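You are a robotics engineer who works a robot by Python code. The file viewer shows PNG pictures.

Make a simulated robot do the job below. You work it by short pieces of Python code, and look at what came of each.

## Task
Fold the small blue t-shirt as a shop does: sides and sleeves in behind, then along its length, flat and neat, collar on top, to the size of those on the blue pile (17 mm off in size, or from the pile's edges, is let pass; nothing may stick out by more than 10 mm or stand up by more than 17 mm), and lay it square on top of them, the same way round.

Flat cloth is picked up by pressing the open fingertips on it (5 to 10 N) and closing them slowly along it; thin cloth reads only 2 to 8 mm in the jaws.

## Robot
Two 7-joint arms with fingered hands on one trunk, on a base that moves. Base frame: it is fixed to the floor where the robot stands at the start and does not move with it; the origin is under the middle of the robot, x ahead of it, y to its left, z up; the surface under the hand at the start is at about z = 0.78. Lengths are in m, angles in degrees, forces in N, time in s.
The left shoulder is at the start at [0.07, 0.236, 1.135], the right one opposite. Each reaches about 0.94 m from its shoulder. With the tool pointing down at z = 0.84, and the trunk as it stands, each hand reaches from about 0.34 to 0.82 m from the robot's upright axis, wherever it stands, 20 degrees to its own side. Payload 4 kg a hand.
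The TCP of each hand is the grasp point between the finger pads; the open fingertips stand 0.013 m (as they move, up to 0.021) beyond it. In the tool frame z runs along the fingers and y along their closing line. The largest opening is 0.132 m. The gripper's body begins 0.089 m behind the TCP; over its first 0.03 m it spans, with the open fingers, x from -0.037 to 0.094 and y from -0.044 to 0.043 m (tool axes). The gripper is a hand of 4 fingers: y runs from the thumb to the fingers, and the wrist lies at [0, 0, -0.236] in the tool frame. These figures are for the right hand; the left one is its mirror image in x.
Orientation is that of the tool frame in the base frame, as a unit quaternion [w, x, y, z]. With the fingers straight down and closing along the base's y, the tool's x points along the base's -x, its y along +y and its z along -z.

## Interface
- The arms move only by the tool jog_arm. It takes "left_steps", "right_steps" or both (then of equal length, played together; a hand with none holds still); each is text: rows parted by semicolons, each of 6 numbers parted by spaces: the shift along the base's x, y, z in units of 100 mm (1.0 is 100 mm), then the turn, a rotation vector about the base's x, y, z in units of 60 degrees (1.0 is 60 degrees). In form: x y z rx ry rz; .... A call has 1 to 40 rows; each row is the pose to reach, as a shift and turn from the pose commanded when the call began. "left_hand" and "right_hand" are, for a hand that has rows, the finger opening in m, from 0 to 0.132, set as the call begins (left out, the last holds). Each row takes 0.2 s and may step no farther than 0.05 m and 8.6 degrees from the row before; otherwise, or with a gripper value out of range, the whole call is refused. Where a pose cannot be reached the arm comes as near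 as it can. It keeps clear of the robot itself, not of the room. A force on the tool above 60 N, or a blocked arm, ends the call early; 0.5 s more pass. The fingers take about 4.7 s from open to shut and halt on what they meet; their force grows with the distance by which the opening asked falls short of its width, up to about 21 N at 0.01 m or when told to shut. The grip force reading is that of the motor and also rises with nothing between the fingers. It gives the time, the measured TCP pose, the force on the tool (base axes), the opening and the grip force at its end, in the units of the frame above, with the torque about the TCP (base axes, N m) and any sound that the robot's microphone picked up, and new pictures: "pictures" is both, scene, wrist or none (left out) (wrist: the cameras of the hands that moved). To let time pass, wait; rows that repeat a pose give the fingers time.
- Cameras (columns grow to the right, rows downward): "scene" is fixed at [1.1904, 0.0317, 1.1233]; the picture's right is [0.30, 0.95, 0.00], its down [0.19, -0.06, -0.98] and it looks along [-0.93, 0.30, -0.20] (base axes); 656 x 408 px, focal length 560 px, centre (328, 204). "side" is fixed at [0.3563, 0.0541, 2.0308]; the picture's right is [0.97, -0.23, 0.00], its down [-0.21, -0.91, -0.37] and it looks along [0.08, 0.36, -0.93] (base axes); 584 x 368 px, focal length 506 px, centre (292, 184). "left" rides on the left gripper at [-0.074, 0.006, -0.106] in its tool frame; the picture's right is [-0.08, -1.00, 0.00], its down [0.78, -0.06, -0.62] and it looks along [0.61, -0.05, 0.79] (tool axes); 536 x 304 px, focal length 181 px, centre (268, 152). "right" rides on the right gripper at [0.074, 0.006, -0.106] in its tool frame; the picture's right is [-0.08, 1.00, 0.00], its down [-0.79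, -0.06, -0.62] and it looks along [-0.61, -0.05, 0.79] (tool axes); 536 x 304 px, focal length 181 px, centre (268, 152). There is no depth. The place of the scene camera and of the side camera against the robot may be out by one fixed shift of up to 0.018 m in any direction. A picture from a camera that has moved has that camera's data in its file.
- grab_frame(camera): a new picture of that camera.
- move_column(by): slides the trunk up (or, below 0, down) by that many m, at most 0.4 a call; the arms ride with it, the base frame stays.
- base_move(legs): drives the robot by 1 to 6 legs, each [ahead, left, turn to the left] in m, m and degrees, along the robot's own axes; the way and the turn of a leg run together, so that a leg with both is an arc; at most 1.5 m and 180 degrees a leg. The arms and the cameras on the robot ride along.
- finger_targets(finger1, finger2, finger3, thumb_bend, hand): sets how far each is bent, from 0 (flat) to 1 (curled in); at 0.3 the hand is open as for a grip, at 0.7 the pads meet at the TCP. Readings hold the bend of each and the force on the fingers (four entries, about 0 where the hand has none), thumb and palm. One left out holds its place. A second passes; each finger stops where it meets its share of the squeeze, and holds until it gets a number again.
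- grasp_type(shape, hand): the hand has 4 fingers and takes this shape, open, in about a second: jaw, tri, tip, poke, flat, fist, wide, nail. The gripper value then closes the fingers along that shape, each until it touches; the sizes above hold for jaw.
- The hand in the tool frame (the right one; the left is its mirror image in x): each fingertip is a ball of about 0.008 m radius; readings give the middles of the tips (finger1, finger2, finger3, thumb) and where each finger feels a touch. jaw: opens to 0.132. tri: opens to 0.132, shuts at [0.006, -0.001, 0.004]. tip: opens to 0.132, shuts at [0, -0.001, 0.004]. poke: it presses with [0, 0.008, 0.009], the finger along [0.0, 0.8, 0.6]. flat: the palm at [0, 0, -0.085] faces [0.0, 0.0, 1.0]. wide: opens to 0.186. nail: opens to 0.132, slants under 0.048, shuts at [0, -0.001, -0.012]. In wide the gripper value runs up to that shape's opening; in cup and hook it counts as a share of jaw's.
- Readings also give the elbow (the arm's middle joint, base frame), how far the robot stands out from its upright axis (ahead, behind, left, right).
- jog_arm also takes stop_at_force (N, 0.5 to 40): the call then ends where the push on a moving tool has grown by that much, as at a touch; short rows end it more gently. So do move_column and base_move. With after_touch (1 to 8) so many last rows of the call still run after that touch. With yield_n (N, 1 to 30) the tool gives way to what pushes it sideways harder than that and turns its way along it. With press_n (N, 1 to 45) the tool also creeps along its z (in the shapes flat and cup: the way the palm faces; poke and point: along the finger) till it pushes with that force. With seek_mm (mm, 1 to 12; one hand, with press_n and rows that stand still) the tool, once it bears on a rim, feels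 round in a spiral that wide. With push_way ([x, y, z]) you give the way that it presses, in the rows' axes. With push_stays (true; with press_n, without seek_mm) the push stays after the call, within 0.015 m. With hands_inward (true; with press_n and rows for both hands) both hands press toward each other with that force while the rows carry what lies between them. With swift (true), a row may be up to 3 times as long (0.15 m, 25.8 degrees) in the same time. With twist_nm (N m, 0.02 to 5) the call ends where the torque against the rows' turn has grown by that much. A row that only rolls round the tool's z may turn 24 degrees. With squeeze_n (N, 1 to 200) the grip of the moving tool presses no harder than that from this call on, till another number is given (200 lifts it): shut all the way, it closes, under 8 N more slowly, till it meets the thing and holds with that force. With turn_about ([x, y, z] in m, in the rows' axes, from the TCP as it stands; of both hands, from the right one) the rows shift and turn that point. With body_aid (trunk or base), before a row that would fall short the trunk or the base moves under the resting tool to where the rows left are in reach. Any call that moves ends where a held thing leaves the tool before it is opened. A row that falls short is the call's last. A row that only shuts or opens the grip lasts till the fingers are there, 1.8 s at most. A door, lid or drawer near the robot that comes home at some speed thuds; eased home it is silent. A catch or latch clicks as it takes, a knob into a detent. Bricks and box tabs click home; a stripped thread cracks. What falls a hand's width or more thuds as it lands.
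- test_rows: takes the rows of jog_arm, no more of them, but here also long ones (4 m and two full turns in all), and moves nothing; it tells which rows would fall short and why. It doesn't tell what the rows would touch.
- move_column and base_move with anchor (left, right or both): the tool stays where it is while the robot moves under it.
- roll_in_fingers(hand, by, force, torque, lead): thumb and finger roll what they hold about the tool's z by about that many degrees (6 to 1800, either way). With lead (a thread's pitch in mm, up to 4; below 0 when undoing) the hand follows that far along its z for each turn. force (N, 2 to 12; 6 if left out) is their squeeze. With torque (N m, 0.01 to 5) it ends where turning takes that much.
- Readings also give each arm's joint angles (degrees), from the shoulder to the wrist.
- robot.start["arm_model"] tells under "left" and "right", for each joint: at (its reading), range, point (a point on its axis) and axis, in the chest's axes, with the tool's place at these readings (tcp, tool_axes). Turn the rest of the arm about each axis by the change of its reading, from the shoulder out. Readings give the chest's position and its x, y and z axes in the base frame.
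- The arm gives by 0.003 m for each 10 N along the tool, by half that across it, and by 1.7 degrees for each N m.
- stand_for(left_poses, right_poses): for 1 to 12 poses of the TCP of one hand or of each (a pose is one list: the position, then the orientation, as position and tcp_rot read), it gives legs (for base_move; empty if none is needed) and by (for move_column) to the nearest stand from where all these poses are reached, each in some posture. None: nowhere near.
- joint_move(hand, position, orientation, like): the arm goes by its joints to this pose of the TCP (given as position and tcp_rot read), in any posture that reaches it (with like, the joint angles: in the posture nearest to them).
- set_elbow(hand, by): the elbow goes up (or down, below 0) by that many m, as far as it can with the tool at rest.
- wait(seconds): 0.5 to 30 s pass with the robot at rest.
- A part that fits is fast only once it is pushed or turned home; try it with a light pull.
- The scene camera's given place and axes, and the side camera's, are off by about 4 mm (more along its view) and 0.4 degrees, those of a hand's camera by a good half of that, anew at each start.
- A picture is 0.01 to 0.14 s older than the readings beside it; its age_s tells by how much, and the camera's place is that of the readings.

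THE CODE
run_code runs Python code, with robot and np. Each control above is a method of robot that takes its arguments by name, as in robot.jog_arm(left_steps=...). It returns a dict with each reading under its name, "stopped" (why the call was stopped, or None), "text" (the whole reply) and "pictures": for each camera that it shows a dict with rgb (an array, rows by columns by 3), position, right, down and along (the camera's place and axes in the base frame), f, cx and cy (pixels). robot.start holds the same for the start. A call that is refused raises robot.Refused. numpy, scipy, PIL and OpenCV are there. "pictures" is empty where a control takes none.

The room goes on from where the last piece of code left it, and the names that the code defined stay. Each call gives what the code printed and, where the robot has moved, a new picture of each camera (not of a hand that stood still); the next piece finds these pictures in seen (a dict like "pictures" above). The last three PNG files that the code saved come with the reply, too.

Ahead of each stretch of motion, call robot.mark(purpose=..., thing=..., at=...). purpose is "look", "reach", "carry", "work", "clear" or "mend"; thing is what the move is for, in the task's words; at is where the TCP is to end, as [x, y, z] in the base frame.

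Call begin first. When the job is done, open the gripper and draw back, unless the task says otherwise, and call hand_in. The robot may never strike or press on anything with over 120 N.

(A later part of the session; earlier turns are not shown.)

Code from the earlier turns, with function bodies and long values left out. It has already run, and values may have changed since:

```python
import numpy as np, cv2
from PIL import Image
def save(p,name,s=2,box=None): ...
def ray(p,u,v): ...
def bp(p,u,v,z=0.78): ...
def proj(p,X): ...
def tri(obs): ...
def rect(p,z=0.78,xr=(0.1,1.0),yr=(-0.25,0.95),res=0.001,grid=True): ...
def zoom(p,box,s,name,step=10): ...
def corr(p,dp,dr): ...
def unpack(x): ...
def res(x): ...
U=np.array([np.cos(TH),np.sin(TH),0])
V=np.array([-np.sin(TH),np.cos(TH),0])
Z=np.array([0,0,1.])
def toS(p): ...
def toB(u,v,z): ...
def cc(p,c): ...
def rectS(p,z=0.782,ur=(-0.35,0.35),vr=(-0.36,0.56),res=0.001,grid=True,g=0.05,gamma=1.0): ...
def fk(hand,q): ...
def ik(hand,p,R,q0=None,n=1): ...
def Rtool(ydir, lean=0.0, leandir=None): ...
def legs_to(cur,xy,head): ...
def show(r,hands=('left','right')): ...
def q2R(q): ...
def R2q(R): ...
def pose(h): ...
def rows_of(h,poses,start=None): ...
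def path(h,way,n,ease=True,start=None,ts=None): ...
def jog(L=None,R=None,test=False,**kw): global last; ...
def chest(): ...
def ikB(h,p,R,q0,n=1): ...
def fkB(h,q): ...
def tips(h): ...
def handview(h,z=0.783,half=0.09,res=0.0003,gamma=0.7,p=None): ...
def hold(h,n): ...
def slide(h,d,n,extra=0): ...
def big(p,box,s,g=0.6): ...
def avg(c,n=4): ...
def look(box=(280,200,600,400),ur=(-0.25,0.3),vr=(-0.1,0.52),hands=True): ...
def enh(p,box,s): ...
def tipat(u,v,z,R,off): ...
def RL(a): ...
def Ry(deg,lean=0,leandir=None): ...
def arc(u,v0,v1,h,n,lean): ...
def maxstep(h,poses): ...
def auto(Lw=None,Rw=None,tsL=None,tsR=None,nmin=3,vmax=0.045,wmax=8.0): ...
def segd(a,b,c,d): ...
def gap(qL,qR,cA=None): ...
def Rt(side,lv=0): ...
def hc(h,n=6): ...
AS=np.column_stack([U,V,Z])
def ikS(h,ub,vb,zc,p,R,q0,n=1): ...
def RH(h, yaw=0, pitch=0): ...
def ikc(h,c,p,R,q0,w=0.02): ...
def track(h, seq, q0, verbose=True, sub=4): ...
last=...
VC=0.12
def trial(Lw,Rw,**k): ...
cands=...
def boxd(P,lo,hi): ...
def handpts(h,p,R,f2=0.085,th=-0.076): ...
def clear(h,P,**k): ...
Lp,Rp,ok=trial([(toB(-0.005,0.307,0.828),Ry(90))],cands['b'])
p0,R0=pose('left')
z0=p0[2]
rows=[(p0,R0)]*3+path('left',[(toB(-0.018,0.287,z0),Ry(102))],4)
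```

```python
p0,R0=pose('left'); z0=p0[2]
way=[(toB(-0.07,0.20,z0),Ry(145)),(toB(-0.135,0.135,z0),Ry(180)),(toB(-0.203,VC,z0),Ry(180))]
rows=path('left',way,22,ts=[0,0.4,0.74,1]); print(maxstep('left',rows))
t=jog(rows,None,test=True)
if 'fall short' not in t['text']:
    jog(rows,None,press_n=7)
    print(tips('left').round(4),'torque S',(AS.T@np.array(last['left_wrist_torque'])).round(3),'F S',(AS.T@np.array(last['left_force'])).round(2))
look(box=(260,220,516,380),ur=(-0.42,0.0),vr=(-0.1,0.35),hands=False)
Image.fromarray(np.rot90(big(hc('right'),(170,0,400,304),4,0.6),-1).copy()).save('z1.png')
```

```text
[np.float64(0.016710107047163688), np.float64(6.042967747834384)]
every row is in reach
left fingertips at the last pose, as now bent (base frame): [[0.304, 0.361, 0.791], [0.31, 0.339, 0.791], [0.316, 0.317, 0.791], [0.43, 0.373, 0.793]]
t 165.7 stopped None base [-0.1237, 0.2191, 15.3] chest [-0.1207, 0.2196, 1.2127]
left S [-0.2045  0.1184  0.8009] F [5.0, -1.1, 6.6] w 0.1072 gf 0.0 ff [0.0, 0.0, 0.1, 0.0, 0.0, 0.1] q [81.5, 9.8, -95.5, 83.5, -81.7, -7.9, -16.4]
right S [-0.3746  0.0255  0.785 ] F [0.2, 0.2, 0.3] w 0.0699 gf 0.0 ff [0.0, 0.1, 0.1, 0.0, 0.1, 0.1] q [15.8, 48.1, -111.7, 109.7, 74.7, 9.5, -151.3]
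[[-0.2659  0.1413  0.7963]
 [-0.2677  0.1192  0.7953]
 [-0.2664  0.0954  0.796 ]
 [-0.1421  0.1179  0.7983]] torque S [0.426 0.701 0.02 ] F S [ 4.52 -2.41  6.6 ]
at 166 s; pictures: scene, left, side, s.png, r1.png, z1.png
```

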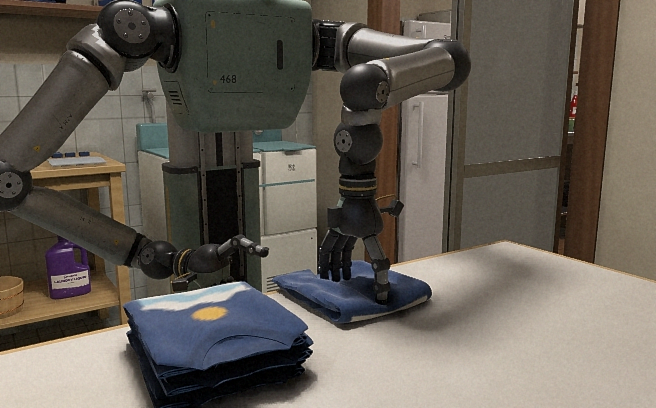

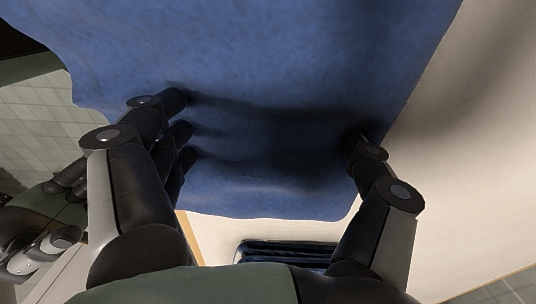

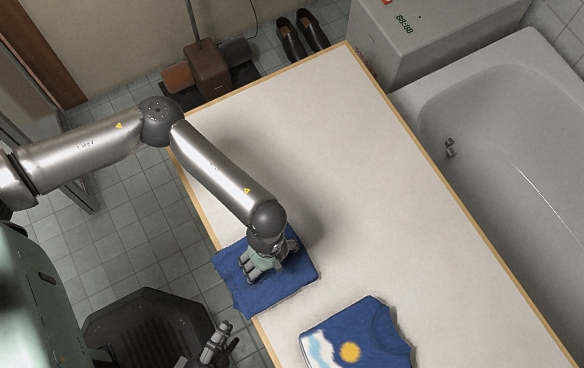

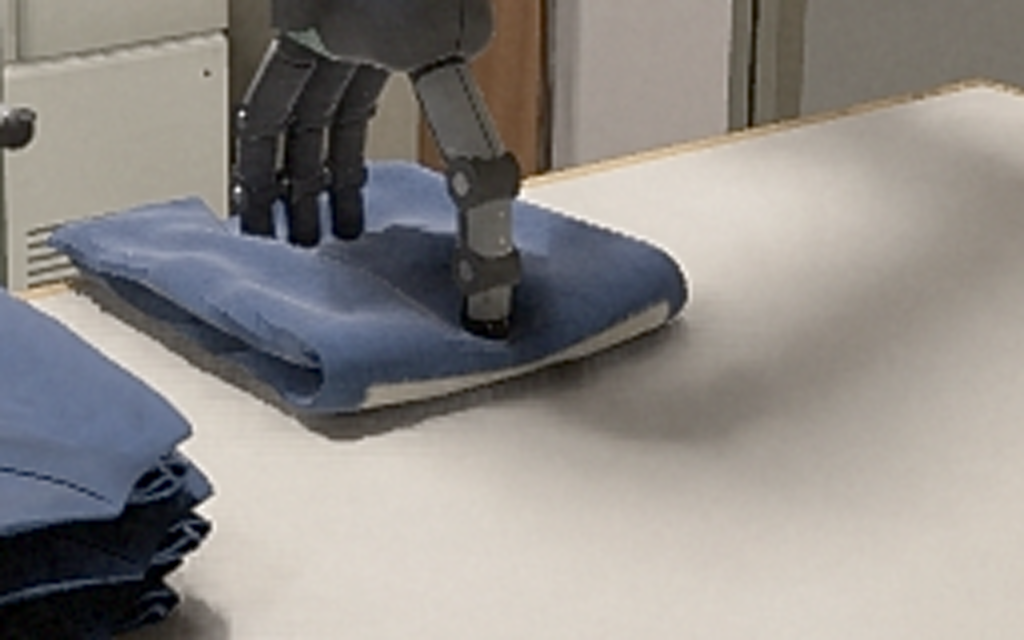

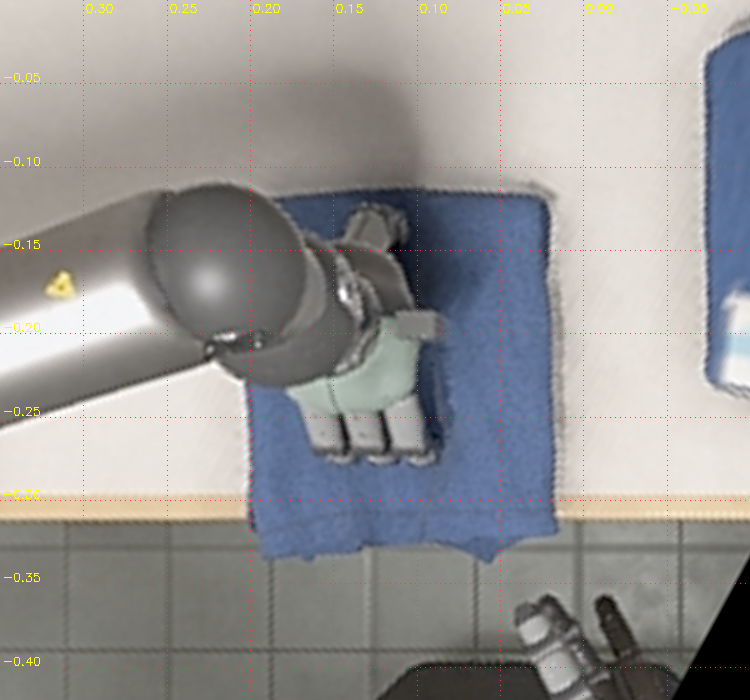

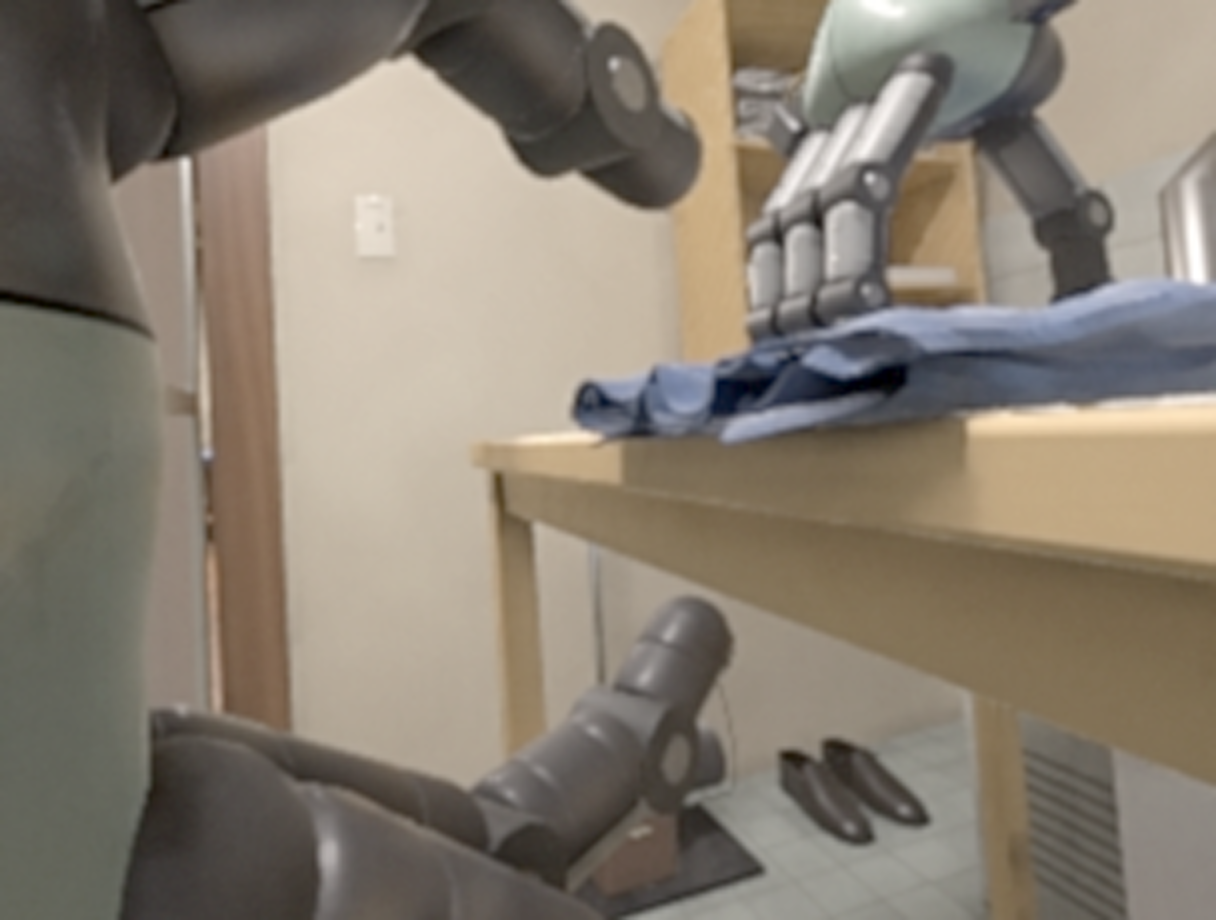

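```python
robot.mark(purpose='work',thing='small blue t-shirt',at=list(toB(-0.226,0.118,0.80)))
p0,R0=pose('left')
jog(path('left',[(p0-U*0.022,R0)],3),None,press_n=6)
print(tips('left').round(4))
look(box=(240,220,496,380),ur=(-0.42,0.0),vr=(-0.1,0.35),hands=False)
pr=hc('right',10)
Image.fromarray(np.rot90(big(pr,(235,40,305,180),10,0.55),-1).copy()).save('z1.png')
```

```text
t 166.8 stopped None base [-0.1237, 0.2191, 15.3] chest [-0.1207, 0.2196, 1.2127]
left S [-0.226   0.1178  0.8008] F [5.3, -1.3, 7.0] w 0.1075 gf 0.0 ff [0.0, 0.1, 0.1, 0.0, 0.0, 0.1] q [80.8, 10.8, -95.1, 88.5, -82.6, -9.3, -12.4]
right S [-0.3745  0.0254  0.785 ] F [0.1, 0.2, 0.2] w 0.0699 gf 0.0 ff [0.0, 0.1, 0.1, 0.0, 0.0, 0.0] q [15.8, 48.1, -111.7, 109.7, 74.6, 9.5, -151.3]
[[-0.2874  0.1407  0.796 ]
 [-0.2891  0.1186  0.795 ]
 [-0.2886  0.0953  0.7941]
 [-0.1636  0.1173  0.7984]]
at 167 s; pictures: scene, left, side, s.png, r1.png, z1.png
```

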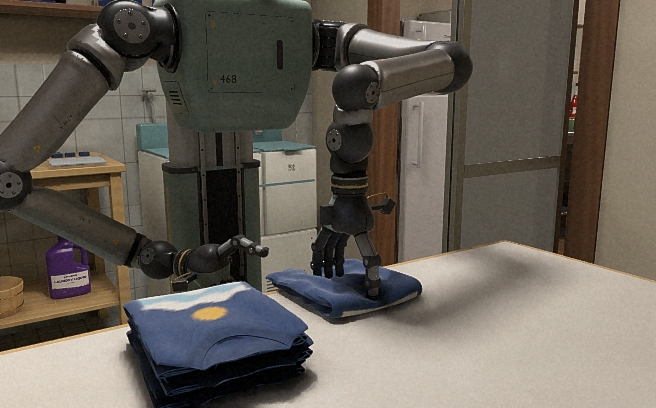

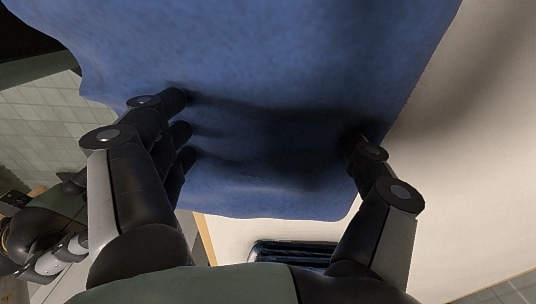

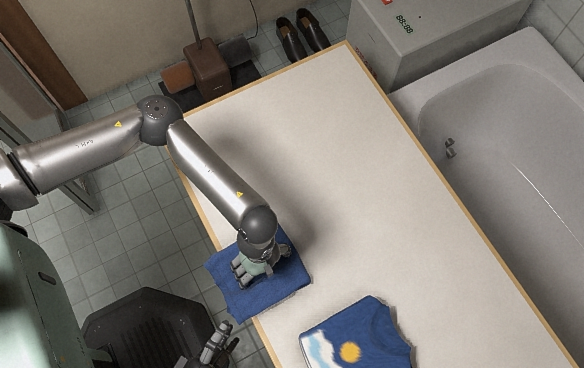

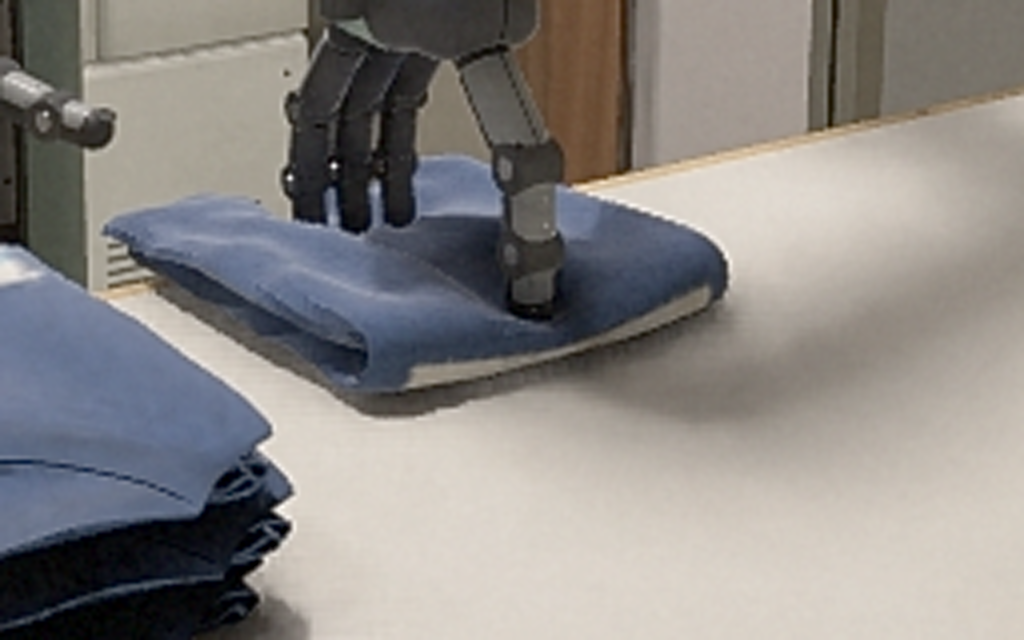

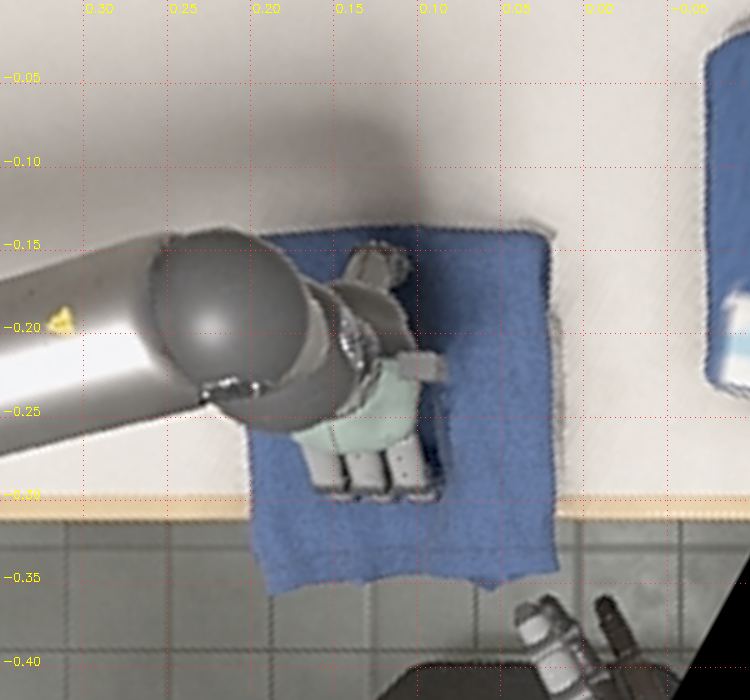

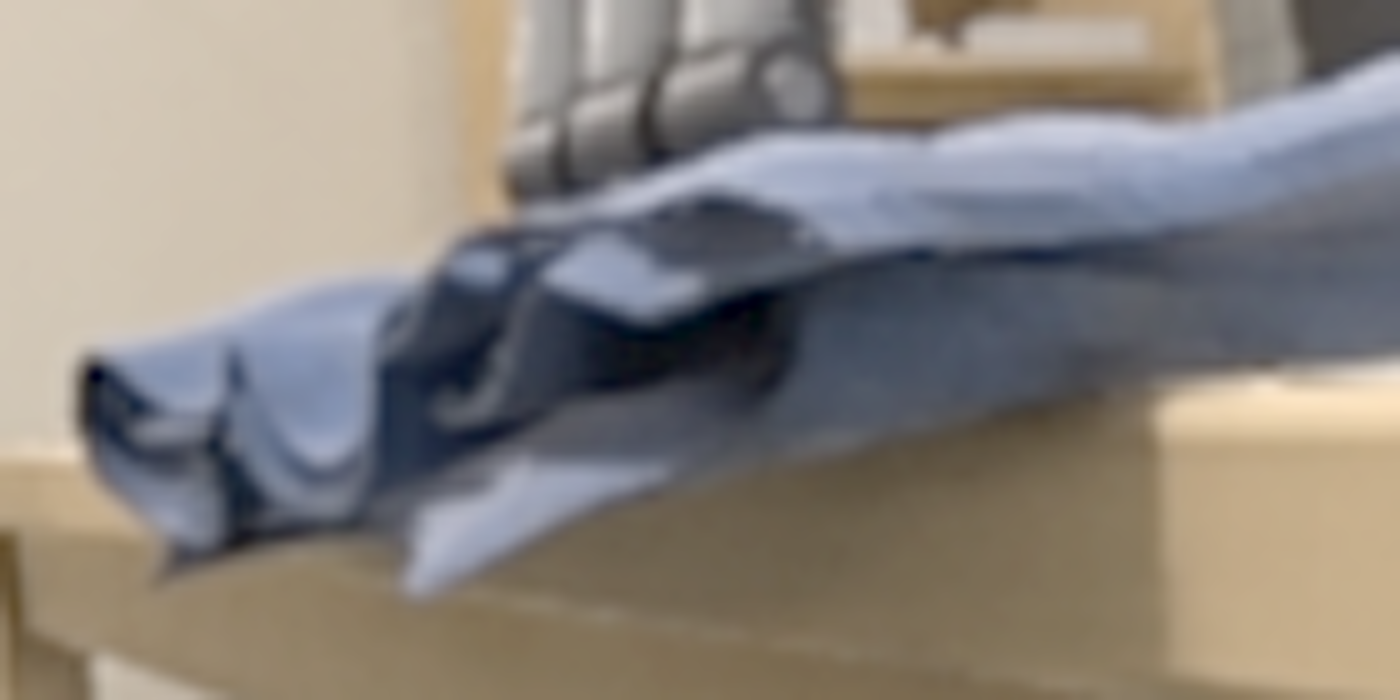

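```python
ps=avg('side',6)
def sidepx(x,y,ur1=0.0,vr1=0.35,res=0.0006,z=0.784): return proj(ps,toB(ur1-y*res,vr1-x*res,z))
for nm,(x,y),(a,b) in [('neckR',(492,591),(410,598)),('hemR',(558,571),(830,240)),('hemL',(270,594),(80,370))]:
    X,e=tri([(ps,*sidepx(x,y)),(pr,235+b/10,180-a/10)]); print(nm,toS(X).round(4),e)
o,d=ray(pr,235+58.0,180-16.0); 
for v in (0.16,0.17): print('neckL',toS(o+d*((v-toS(o)[1])/(d@V))).round(4))
print('cam',toS(pr['position']).round(4), 'side cam',toS(ps['position']).round(3))
im=big(pr,(170,0,400,304),4,0.6)
for v in np.arange(-0.1,0.61,0.02):
    for u_,z_,col in((-0.308,0.782,(255,0,0)),(-0.308,0.757,(0,255,0))):
        x,y=proj(pr,toB(u_,v,z_)); cv2.circle(im,(int((x-170)*4),int(y*4)),2,col,-1)
for t_ in tips('right'):
    x,y=proj(pr,toB(*t_)); cv2.circle(im,(int((x-170)*4),int(y*4)),3,(255,255,0),-1)
Image.fromarray(np.rot90(im,-1).copy()).save('z1.png')
```

```text
neckR [-0.3575  0.0593  0.7629] [array([-0.9,  0.1]), array([ 0.1, -2.3])]
hemR [-0.3432  0.0149  0.79  ] [array([-0.4, -0. ]), array([ 0. , -1.5])]
hemL [-0.3579  0.1866  0.7904] [array([-0.7,  0.2]), array([ 0.1, -1.2])]
neckL [-0.3559  0.16    0.7588]
neckL [-0.3532  0.17    0.758 ]
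cam [-0.4238 -0.0927  0.7788] side cam [-0.299 -0.162  2.028]
at 167 s; pictures: z1.png
```

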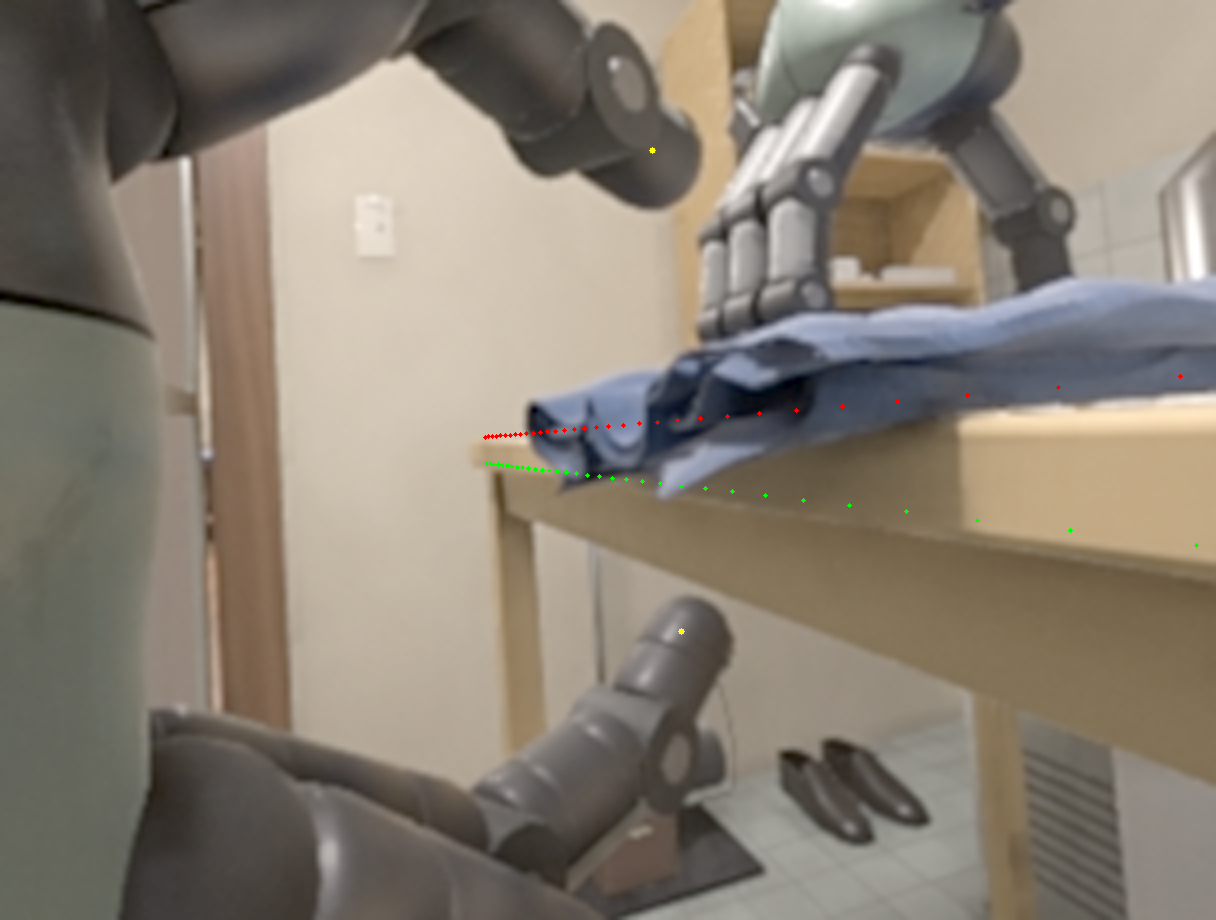

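```python
tg=(toB(-0.331,0.047,0.784),RH('right',32,0))
robot.mark(purpose='reach',thing='small blue t-shirt',at=list(tg[0]))
jog(None,path('right',[tg],5))
print(tips('right').round(4))
pr=hc('right',8); ps=avg('side',6)
Image.fromarray(np.rot90(big(pr,(190,0,370,240),5,0.55),-1).copy()).save('z1.png')
im=rectS(ps,z=0.80,res=0.0003,ur=(-0.42,-0.24),vr=(-0.04,0.24),g=0.02,gamma=0.7)
t_=tips('right')[3]; c_=ps['position']; X=toB(*t_); X=c_+(X-c_)*(0.80-c_[2])/(X[2]-c_[2]); X=toS(X)
cv2.circle(im,(int((0.24-X[1])/0.0003),int((-0.24-X[0])/0.0003)),27,(0,255,0),1)
Image.fromarray(im).save('r1.png')
```

```text
t 168.2 stopped None base [-0.1237, 0.2191, 15.3] chest [-0.1204, 0.2197, 1.2128]
left S [-0.2261  0.1178  0.8006] F [4.8, -1.2, 6.8] w 0.1067 gf 0.1 ff [0.0, 0.1, 0.1, 0.0, 0.0, 0.0] q [80.8, 10.8, -95.1, 88.5, -82.6, -9.2, -12.4]
right S [-0.3305  0.047   0.7846] F [0.0, 0.2, 0.1] w 0.0699 gf 0.1 ff [0.0, 0.1, 0.0, 0.0, 0.0, 0.0] q [16.8, 45.7, -104.9, 107.9, 68.2, 5.9, -150.4]
[[-0.3263  0.0219  0.6838]
 [-0.3265  0.0496  0.7422]
 [-0.353   0.0601  0.6829]
 [-0.3263  0.0492  0.8299]]
at 168 s; pictures: scene, right, side, z1.png, r1.png
```

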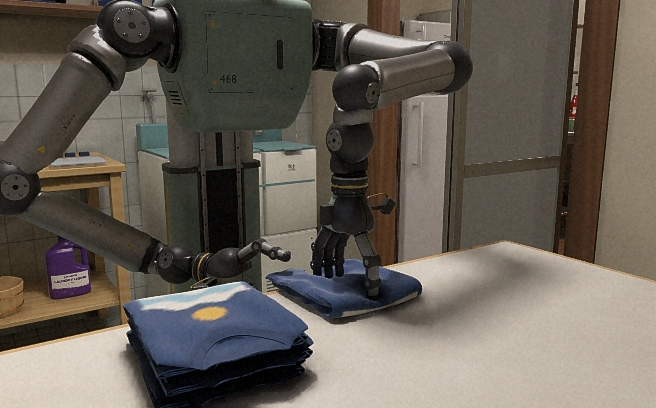

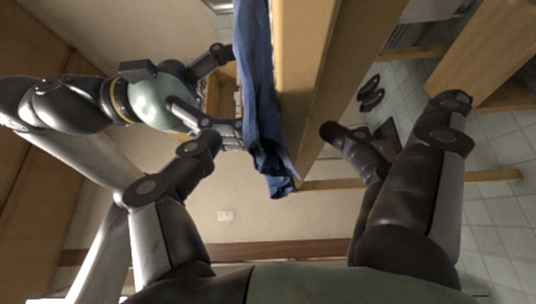

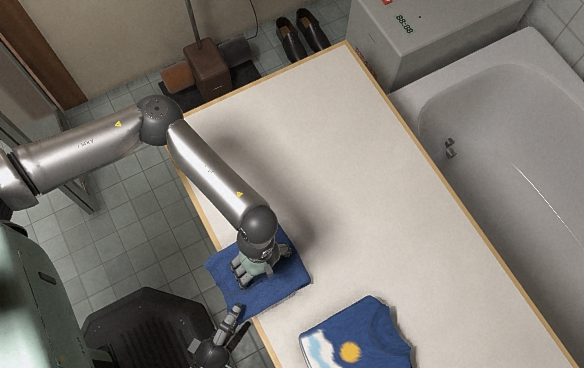

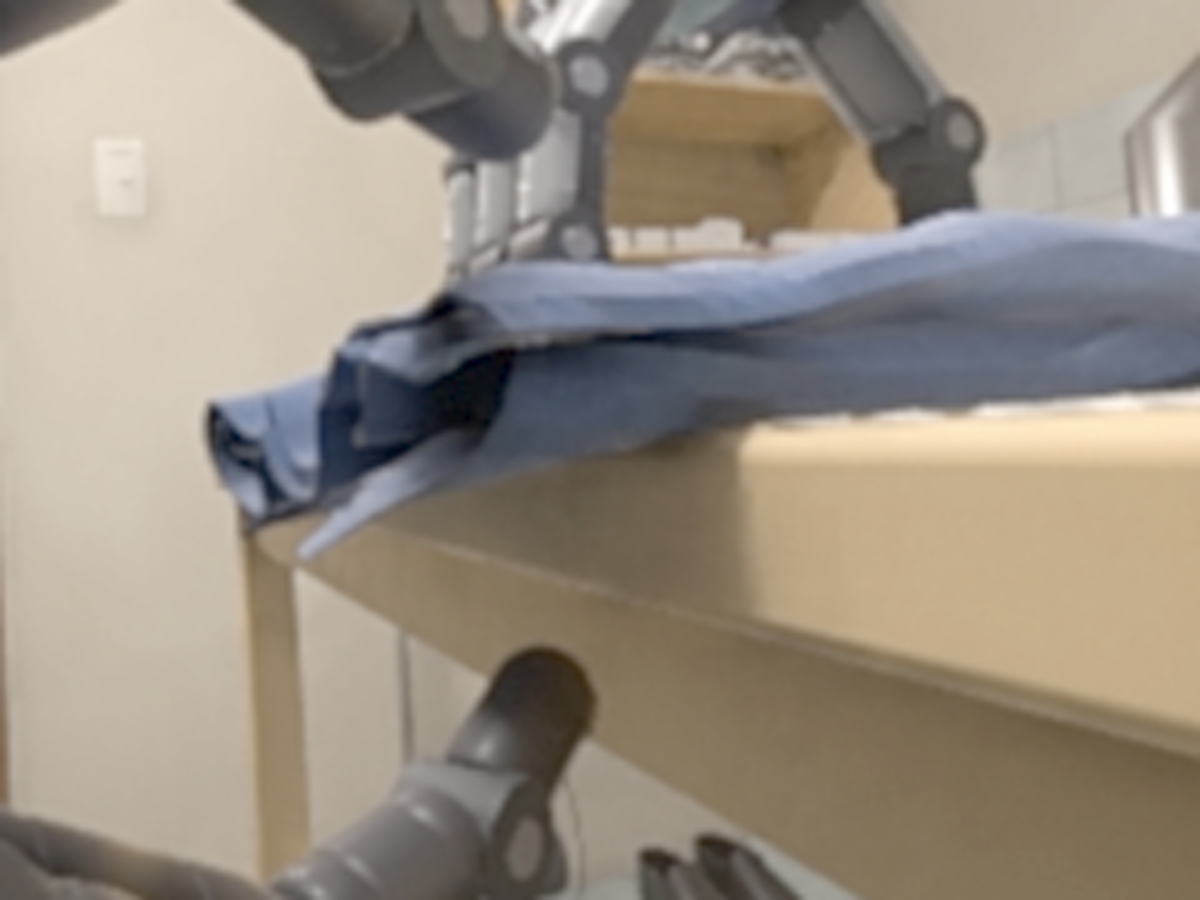

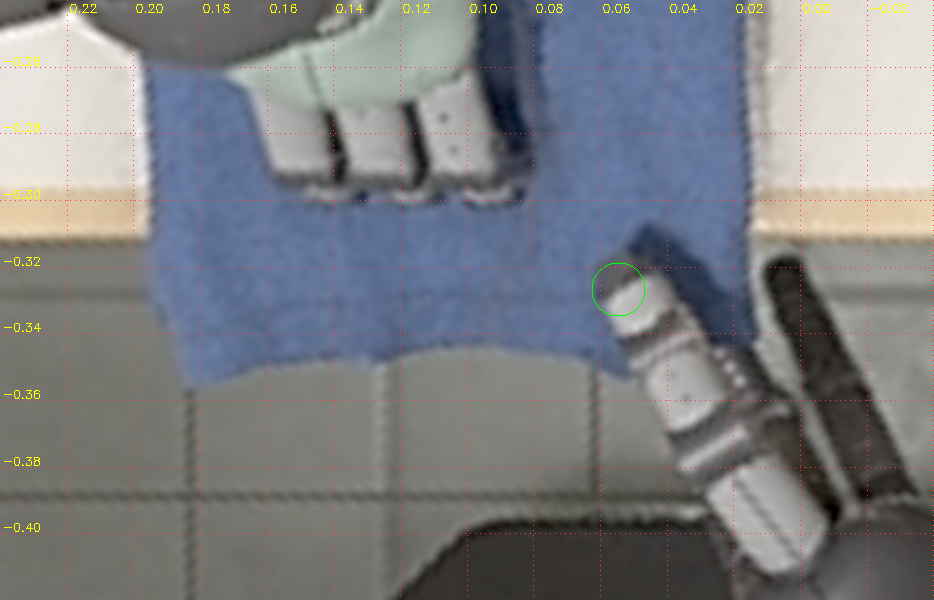

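```python
p0,R0=pose('right'); tg=(p0+U*0.003,R0)
robot.mark(purpose='reach',thing='small blue t-shirt',at=list(tg[0]))
jog(None,[tg]*3,right_hand=0.0,squeeze_n=7)
print(tips('right').round(4))
def views(hs=('right',),z=0.79,ur=(-0.42,-0.24),vr=(-0.04,0.24),res=0.0003):
    ims=[]
    for h in hs:
        p=hc(h,8); b=big(p,(190,0,350,260),4,0.55)
        ims.append(np.rot90(b,-1 if h=='right' else -1).copy() if h=='right' else np.rot90(b,1).copy())
    Image.fromarray(np.vstack(ims)).save('z1.png')
    Image.fromarray(rectS(avg('side',6),z=z,res=res,ur=ur,vr=vr,g=0.02,gamma=0.7)).save('r1.png')
views()
```

```text
t 169.3 stopped None base [-0.1237, 0.2191, 15.3] chest [-0.1205, 0.2197, 1.2128]
left S [-0.2262  0.1178  0.8007] F [5.0, -1.2, 7.1] w 0.1075 gf 0.0 ff [0.1, 0.0, 0.0, 0.0, 0.0, 0.0] q [80.8, 10.8, -95.1, 88.5, -82.6, -9.2, -12.4]
right S [-0.3283  0.0472  0.784 ] F [0.1, 0.4, 0.1] w 0.0478 gf 0.0 ff [0.0, 0.1, 0.0, 0.0, 0.0, 0.0] q [17.0, 45.6, -104.7, 107.8, 67.9, 5.7, -150.2]
[[-0.3242  0.0228  0.6844]
 [-0.324   0.05    0.7532]
 [-0.3508  0.0603  0.6823]
 [-0.325   0.0501  0.8187]]
at 170 s; pictures: scene, right, side, z1.png, r1.png
```

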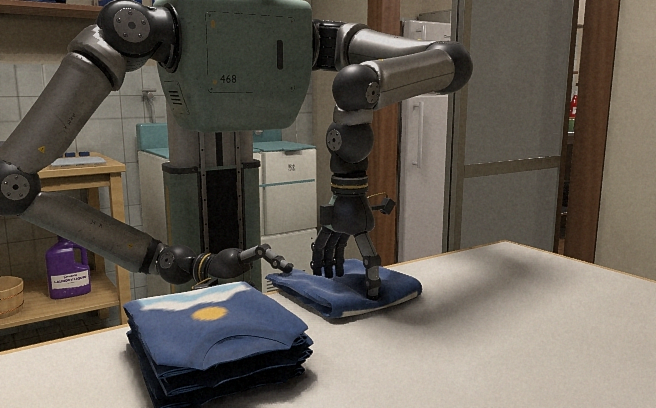

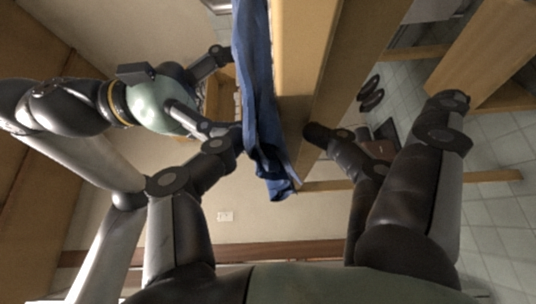

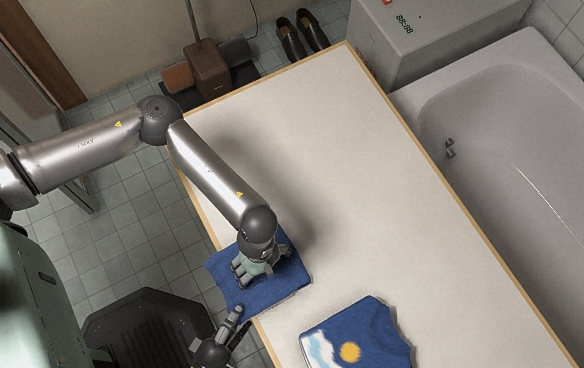

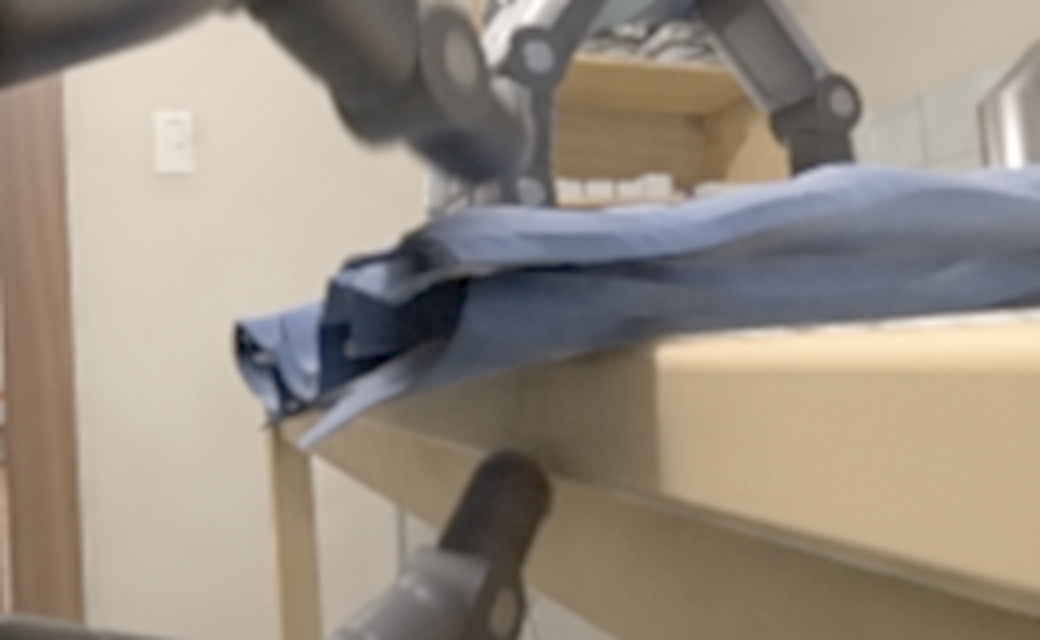

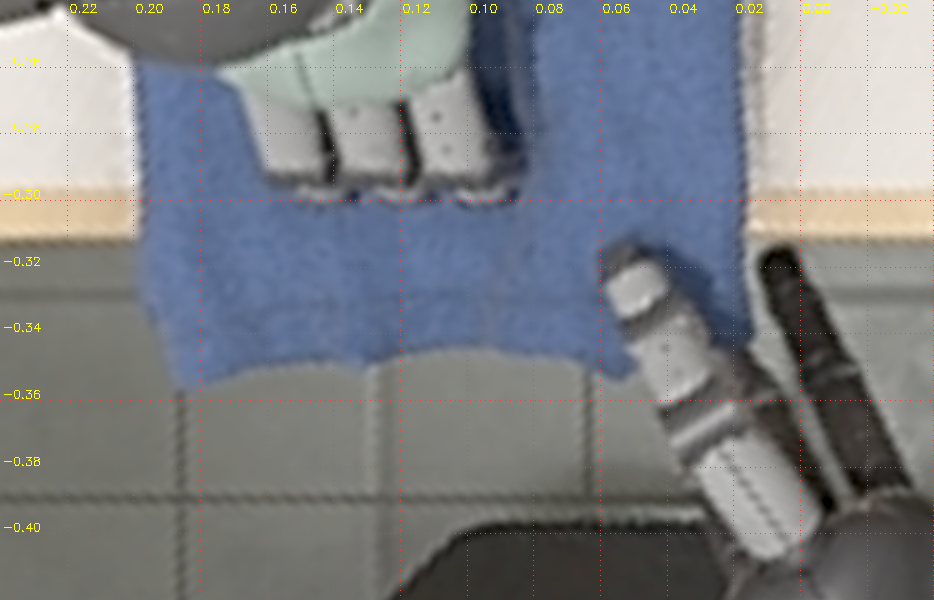

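```python
last=robot.wait(seconds=1.5); show(last)
print(tips('right').round(4)); views()
```

```text
t 173.7 stopped None base [-0.1237, 0.2191, 15.3] chest [-0.1205, 0.2196, 1.2128]
left S [-0.2269  0.1182  0.8007] F [3.8, -1.9, 6.1] w 0.1064 gf 0.1 ff [0.0, 0.1, 0.0, 0.0, 0.0, 0.0] q [80.8, 10.9, -95.1, 88.8, -82.6, -9.3, -12.2]
right S [-0.3283  0.0471  0.7836] F [0.0, -0.3, -2.0] w 0.0189 gf 6.9 ff [0.0, 6.8, 0.0, 0.1, 0.0, 0.1] q [17.0, 45.7, -104.7, 107.8, 67.9, 5.6, -150.2]
[[-0.3135  0.0288  0.7048]
 [-0.3237  0.0502  0.7534]
 [-0.3381  0.0679  0.7043]
 [-0.3268  0.0478  0.7888]]
at 175 s; pictures: scene, right, side, z1.png, r1.png
```

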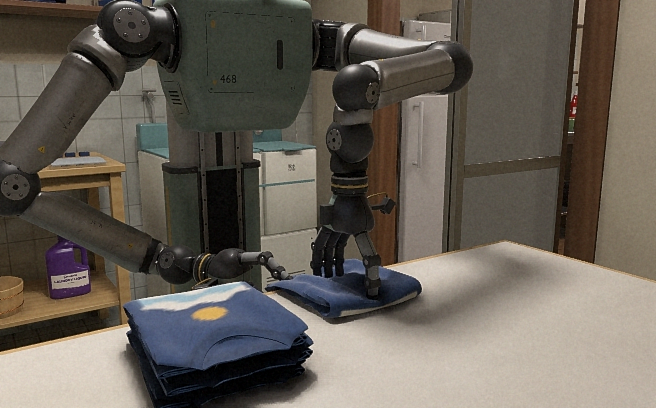

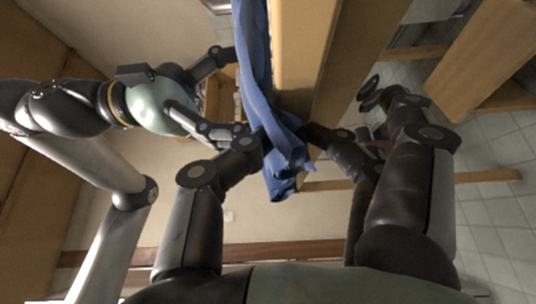

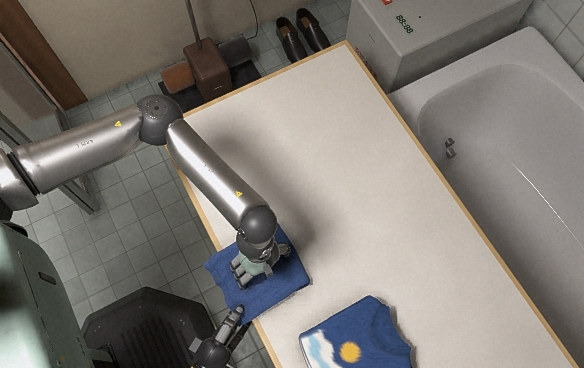

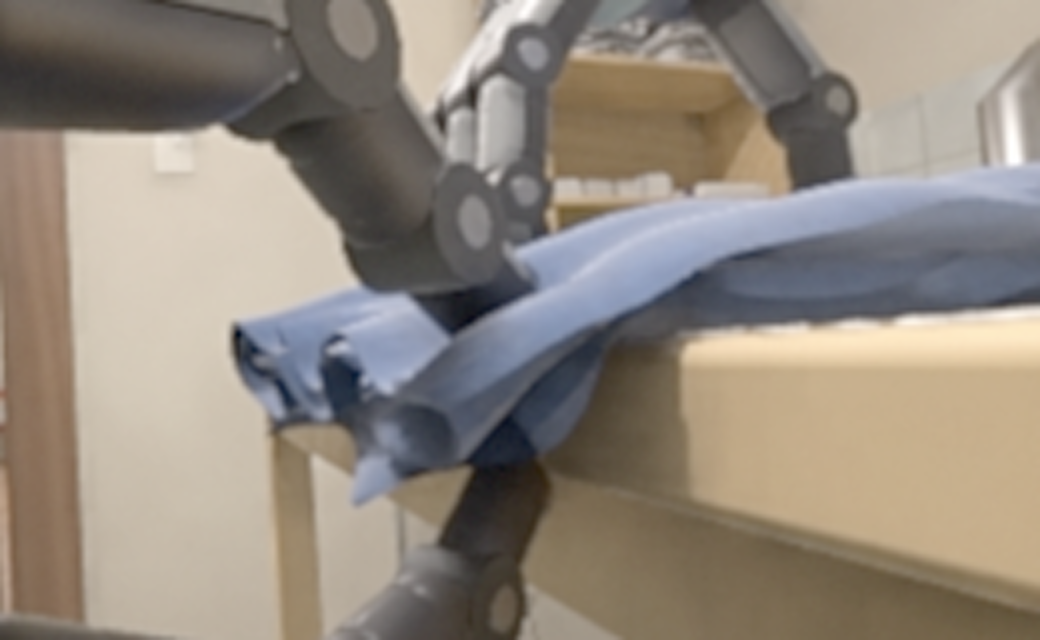

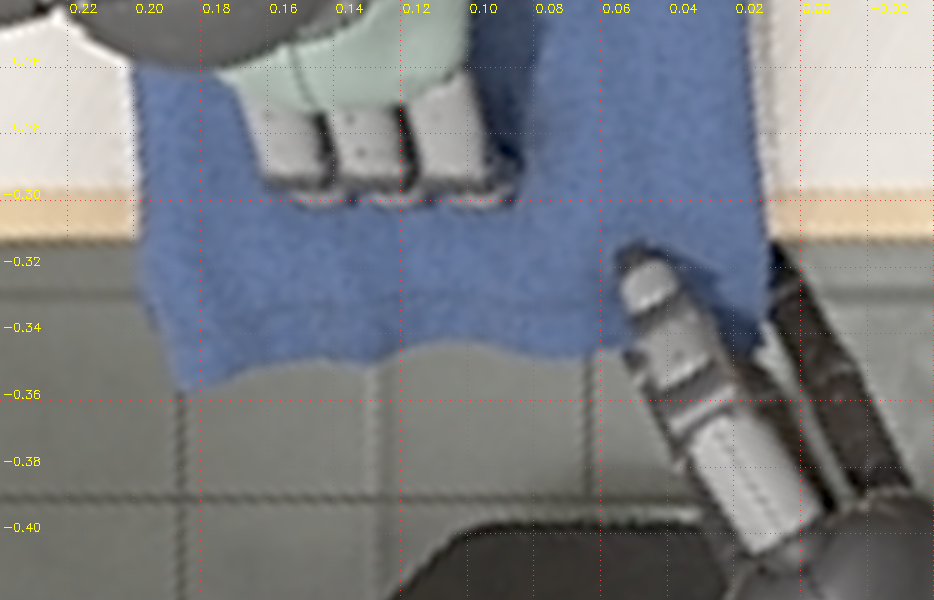

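```python
robot.mark(purpose='mend',thing='small blue t-shirt',at=list(pose('right')[0]-U*0.005))
jog(slide('left',-U*0.005,3,3),slide('right',-U*0.005,3,3))
print(tips('right').round(4),last['right_bend']); views()
```

```text
t 176.1 stopped None base [-0.1237, 0.2191, 15.3] chest [-0.1208, 0.2196, 1.2124]
left S [-0.2312  0.1177  0.8004] F [4.8, -1.2, 7.1] w 0.1069 gf 0.1 ff [0.0, 0.0, 0.0, 0.0, 0.0, 0.0] q [84.4, 10.5, -100.1, 90.4, -78.5, -5.6, -10.2]
right S [-0.333   0.0467  0.7846] F [-0.1, 0.3, 1.9] w 0.0084 gf 7.2 ff [0.1, 0.0, 0.0, 0.1, 0.1, 0.0] q [16.6, 45.8, -105.0, 108.2, 68.3, 6.0, -150.6]
[[-0.318   0.0284  0.7058]
 [-0.3302  0.0483  0.7645]
 [-0.3418  0.0678  0.7075]
 [-0.3306  0.0487  0.785 ]] [0.27, 0.64, 0.27, 0.7]
at 176 s; pictures: scene, right, left, side, z1.png, r1.png
```

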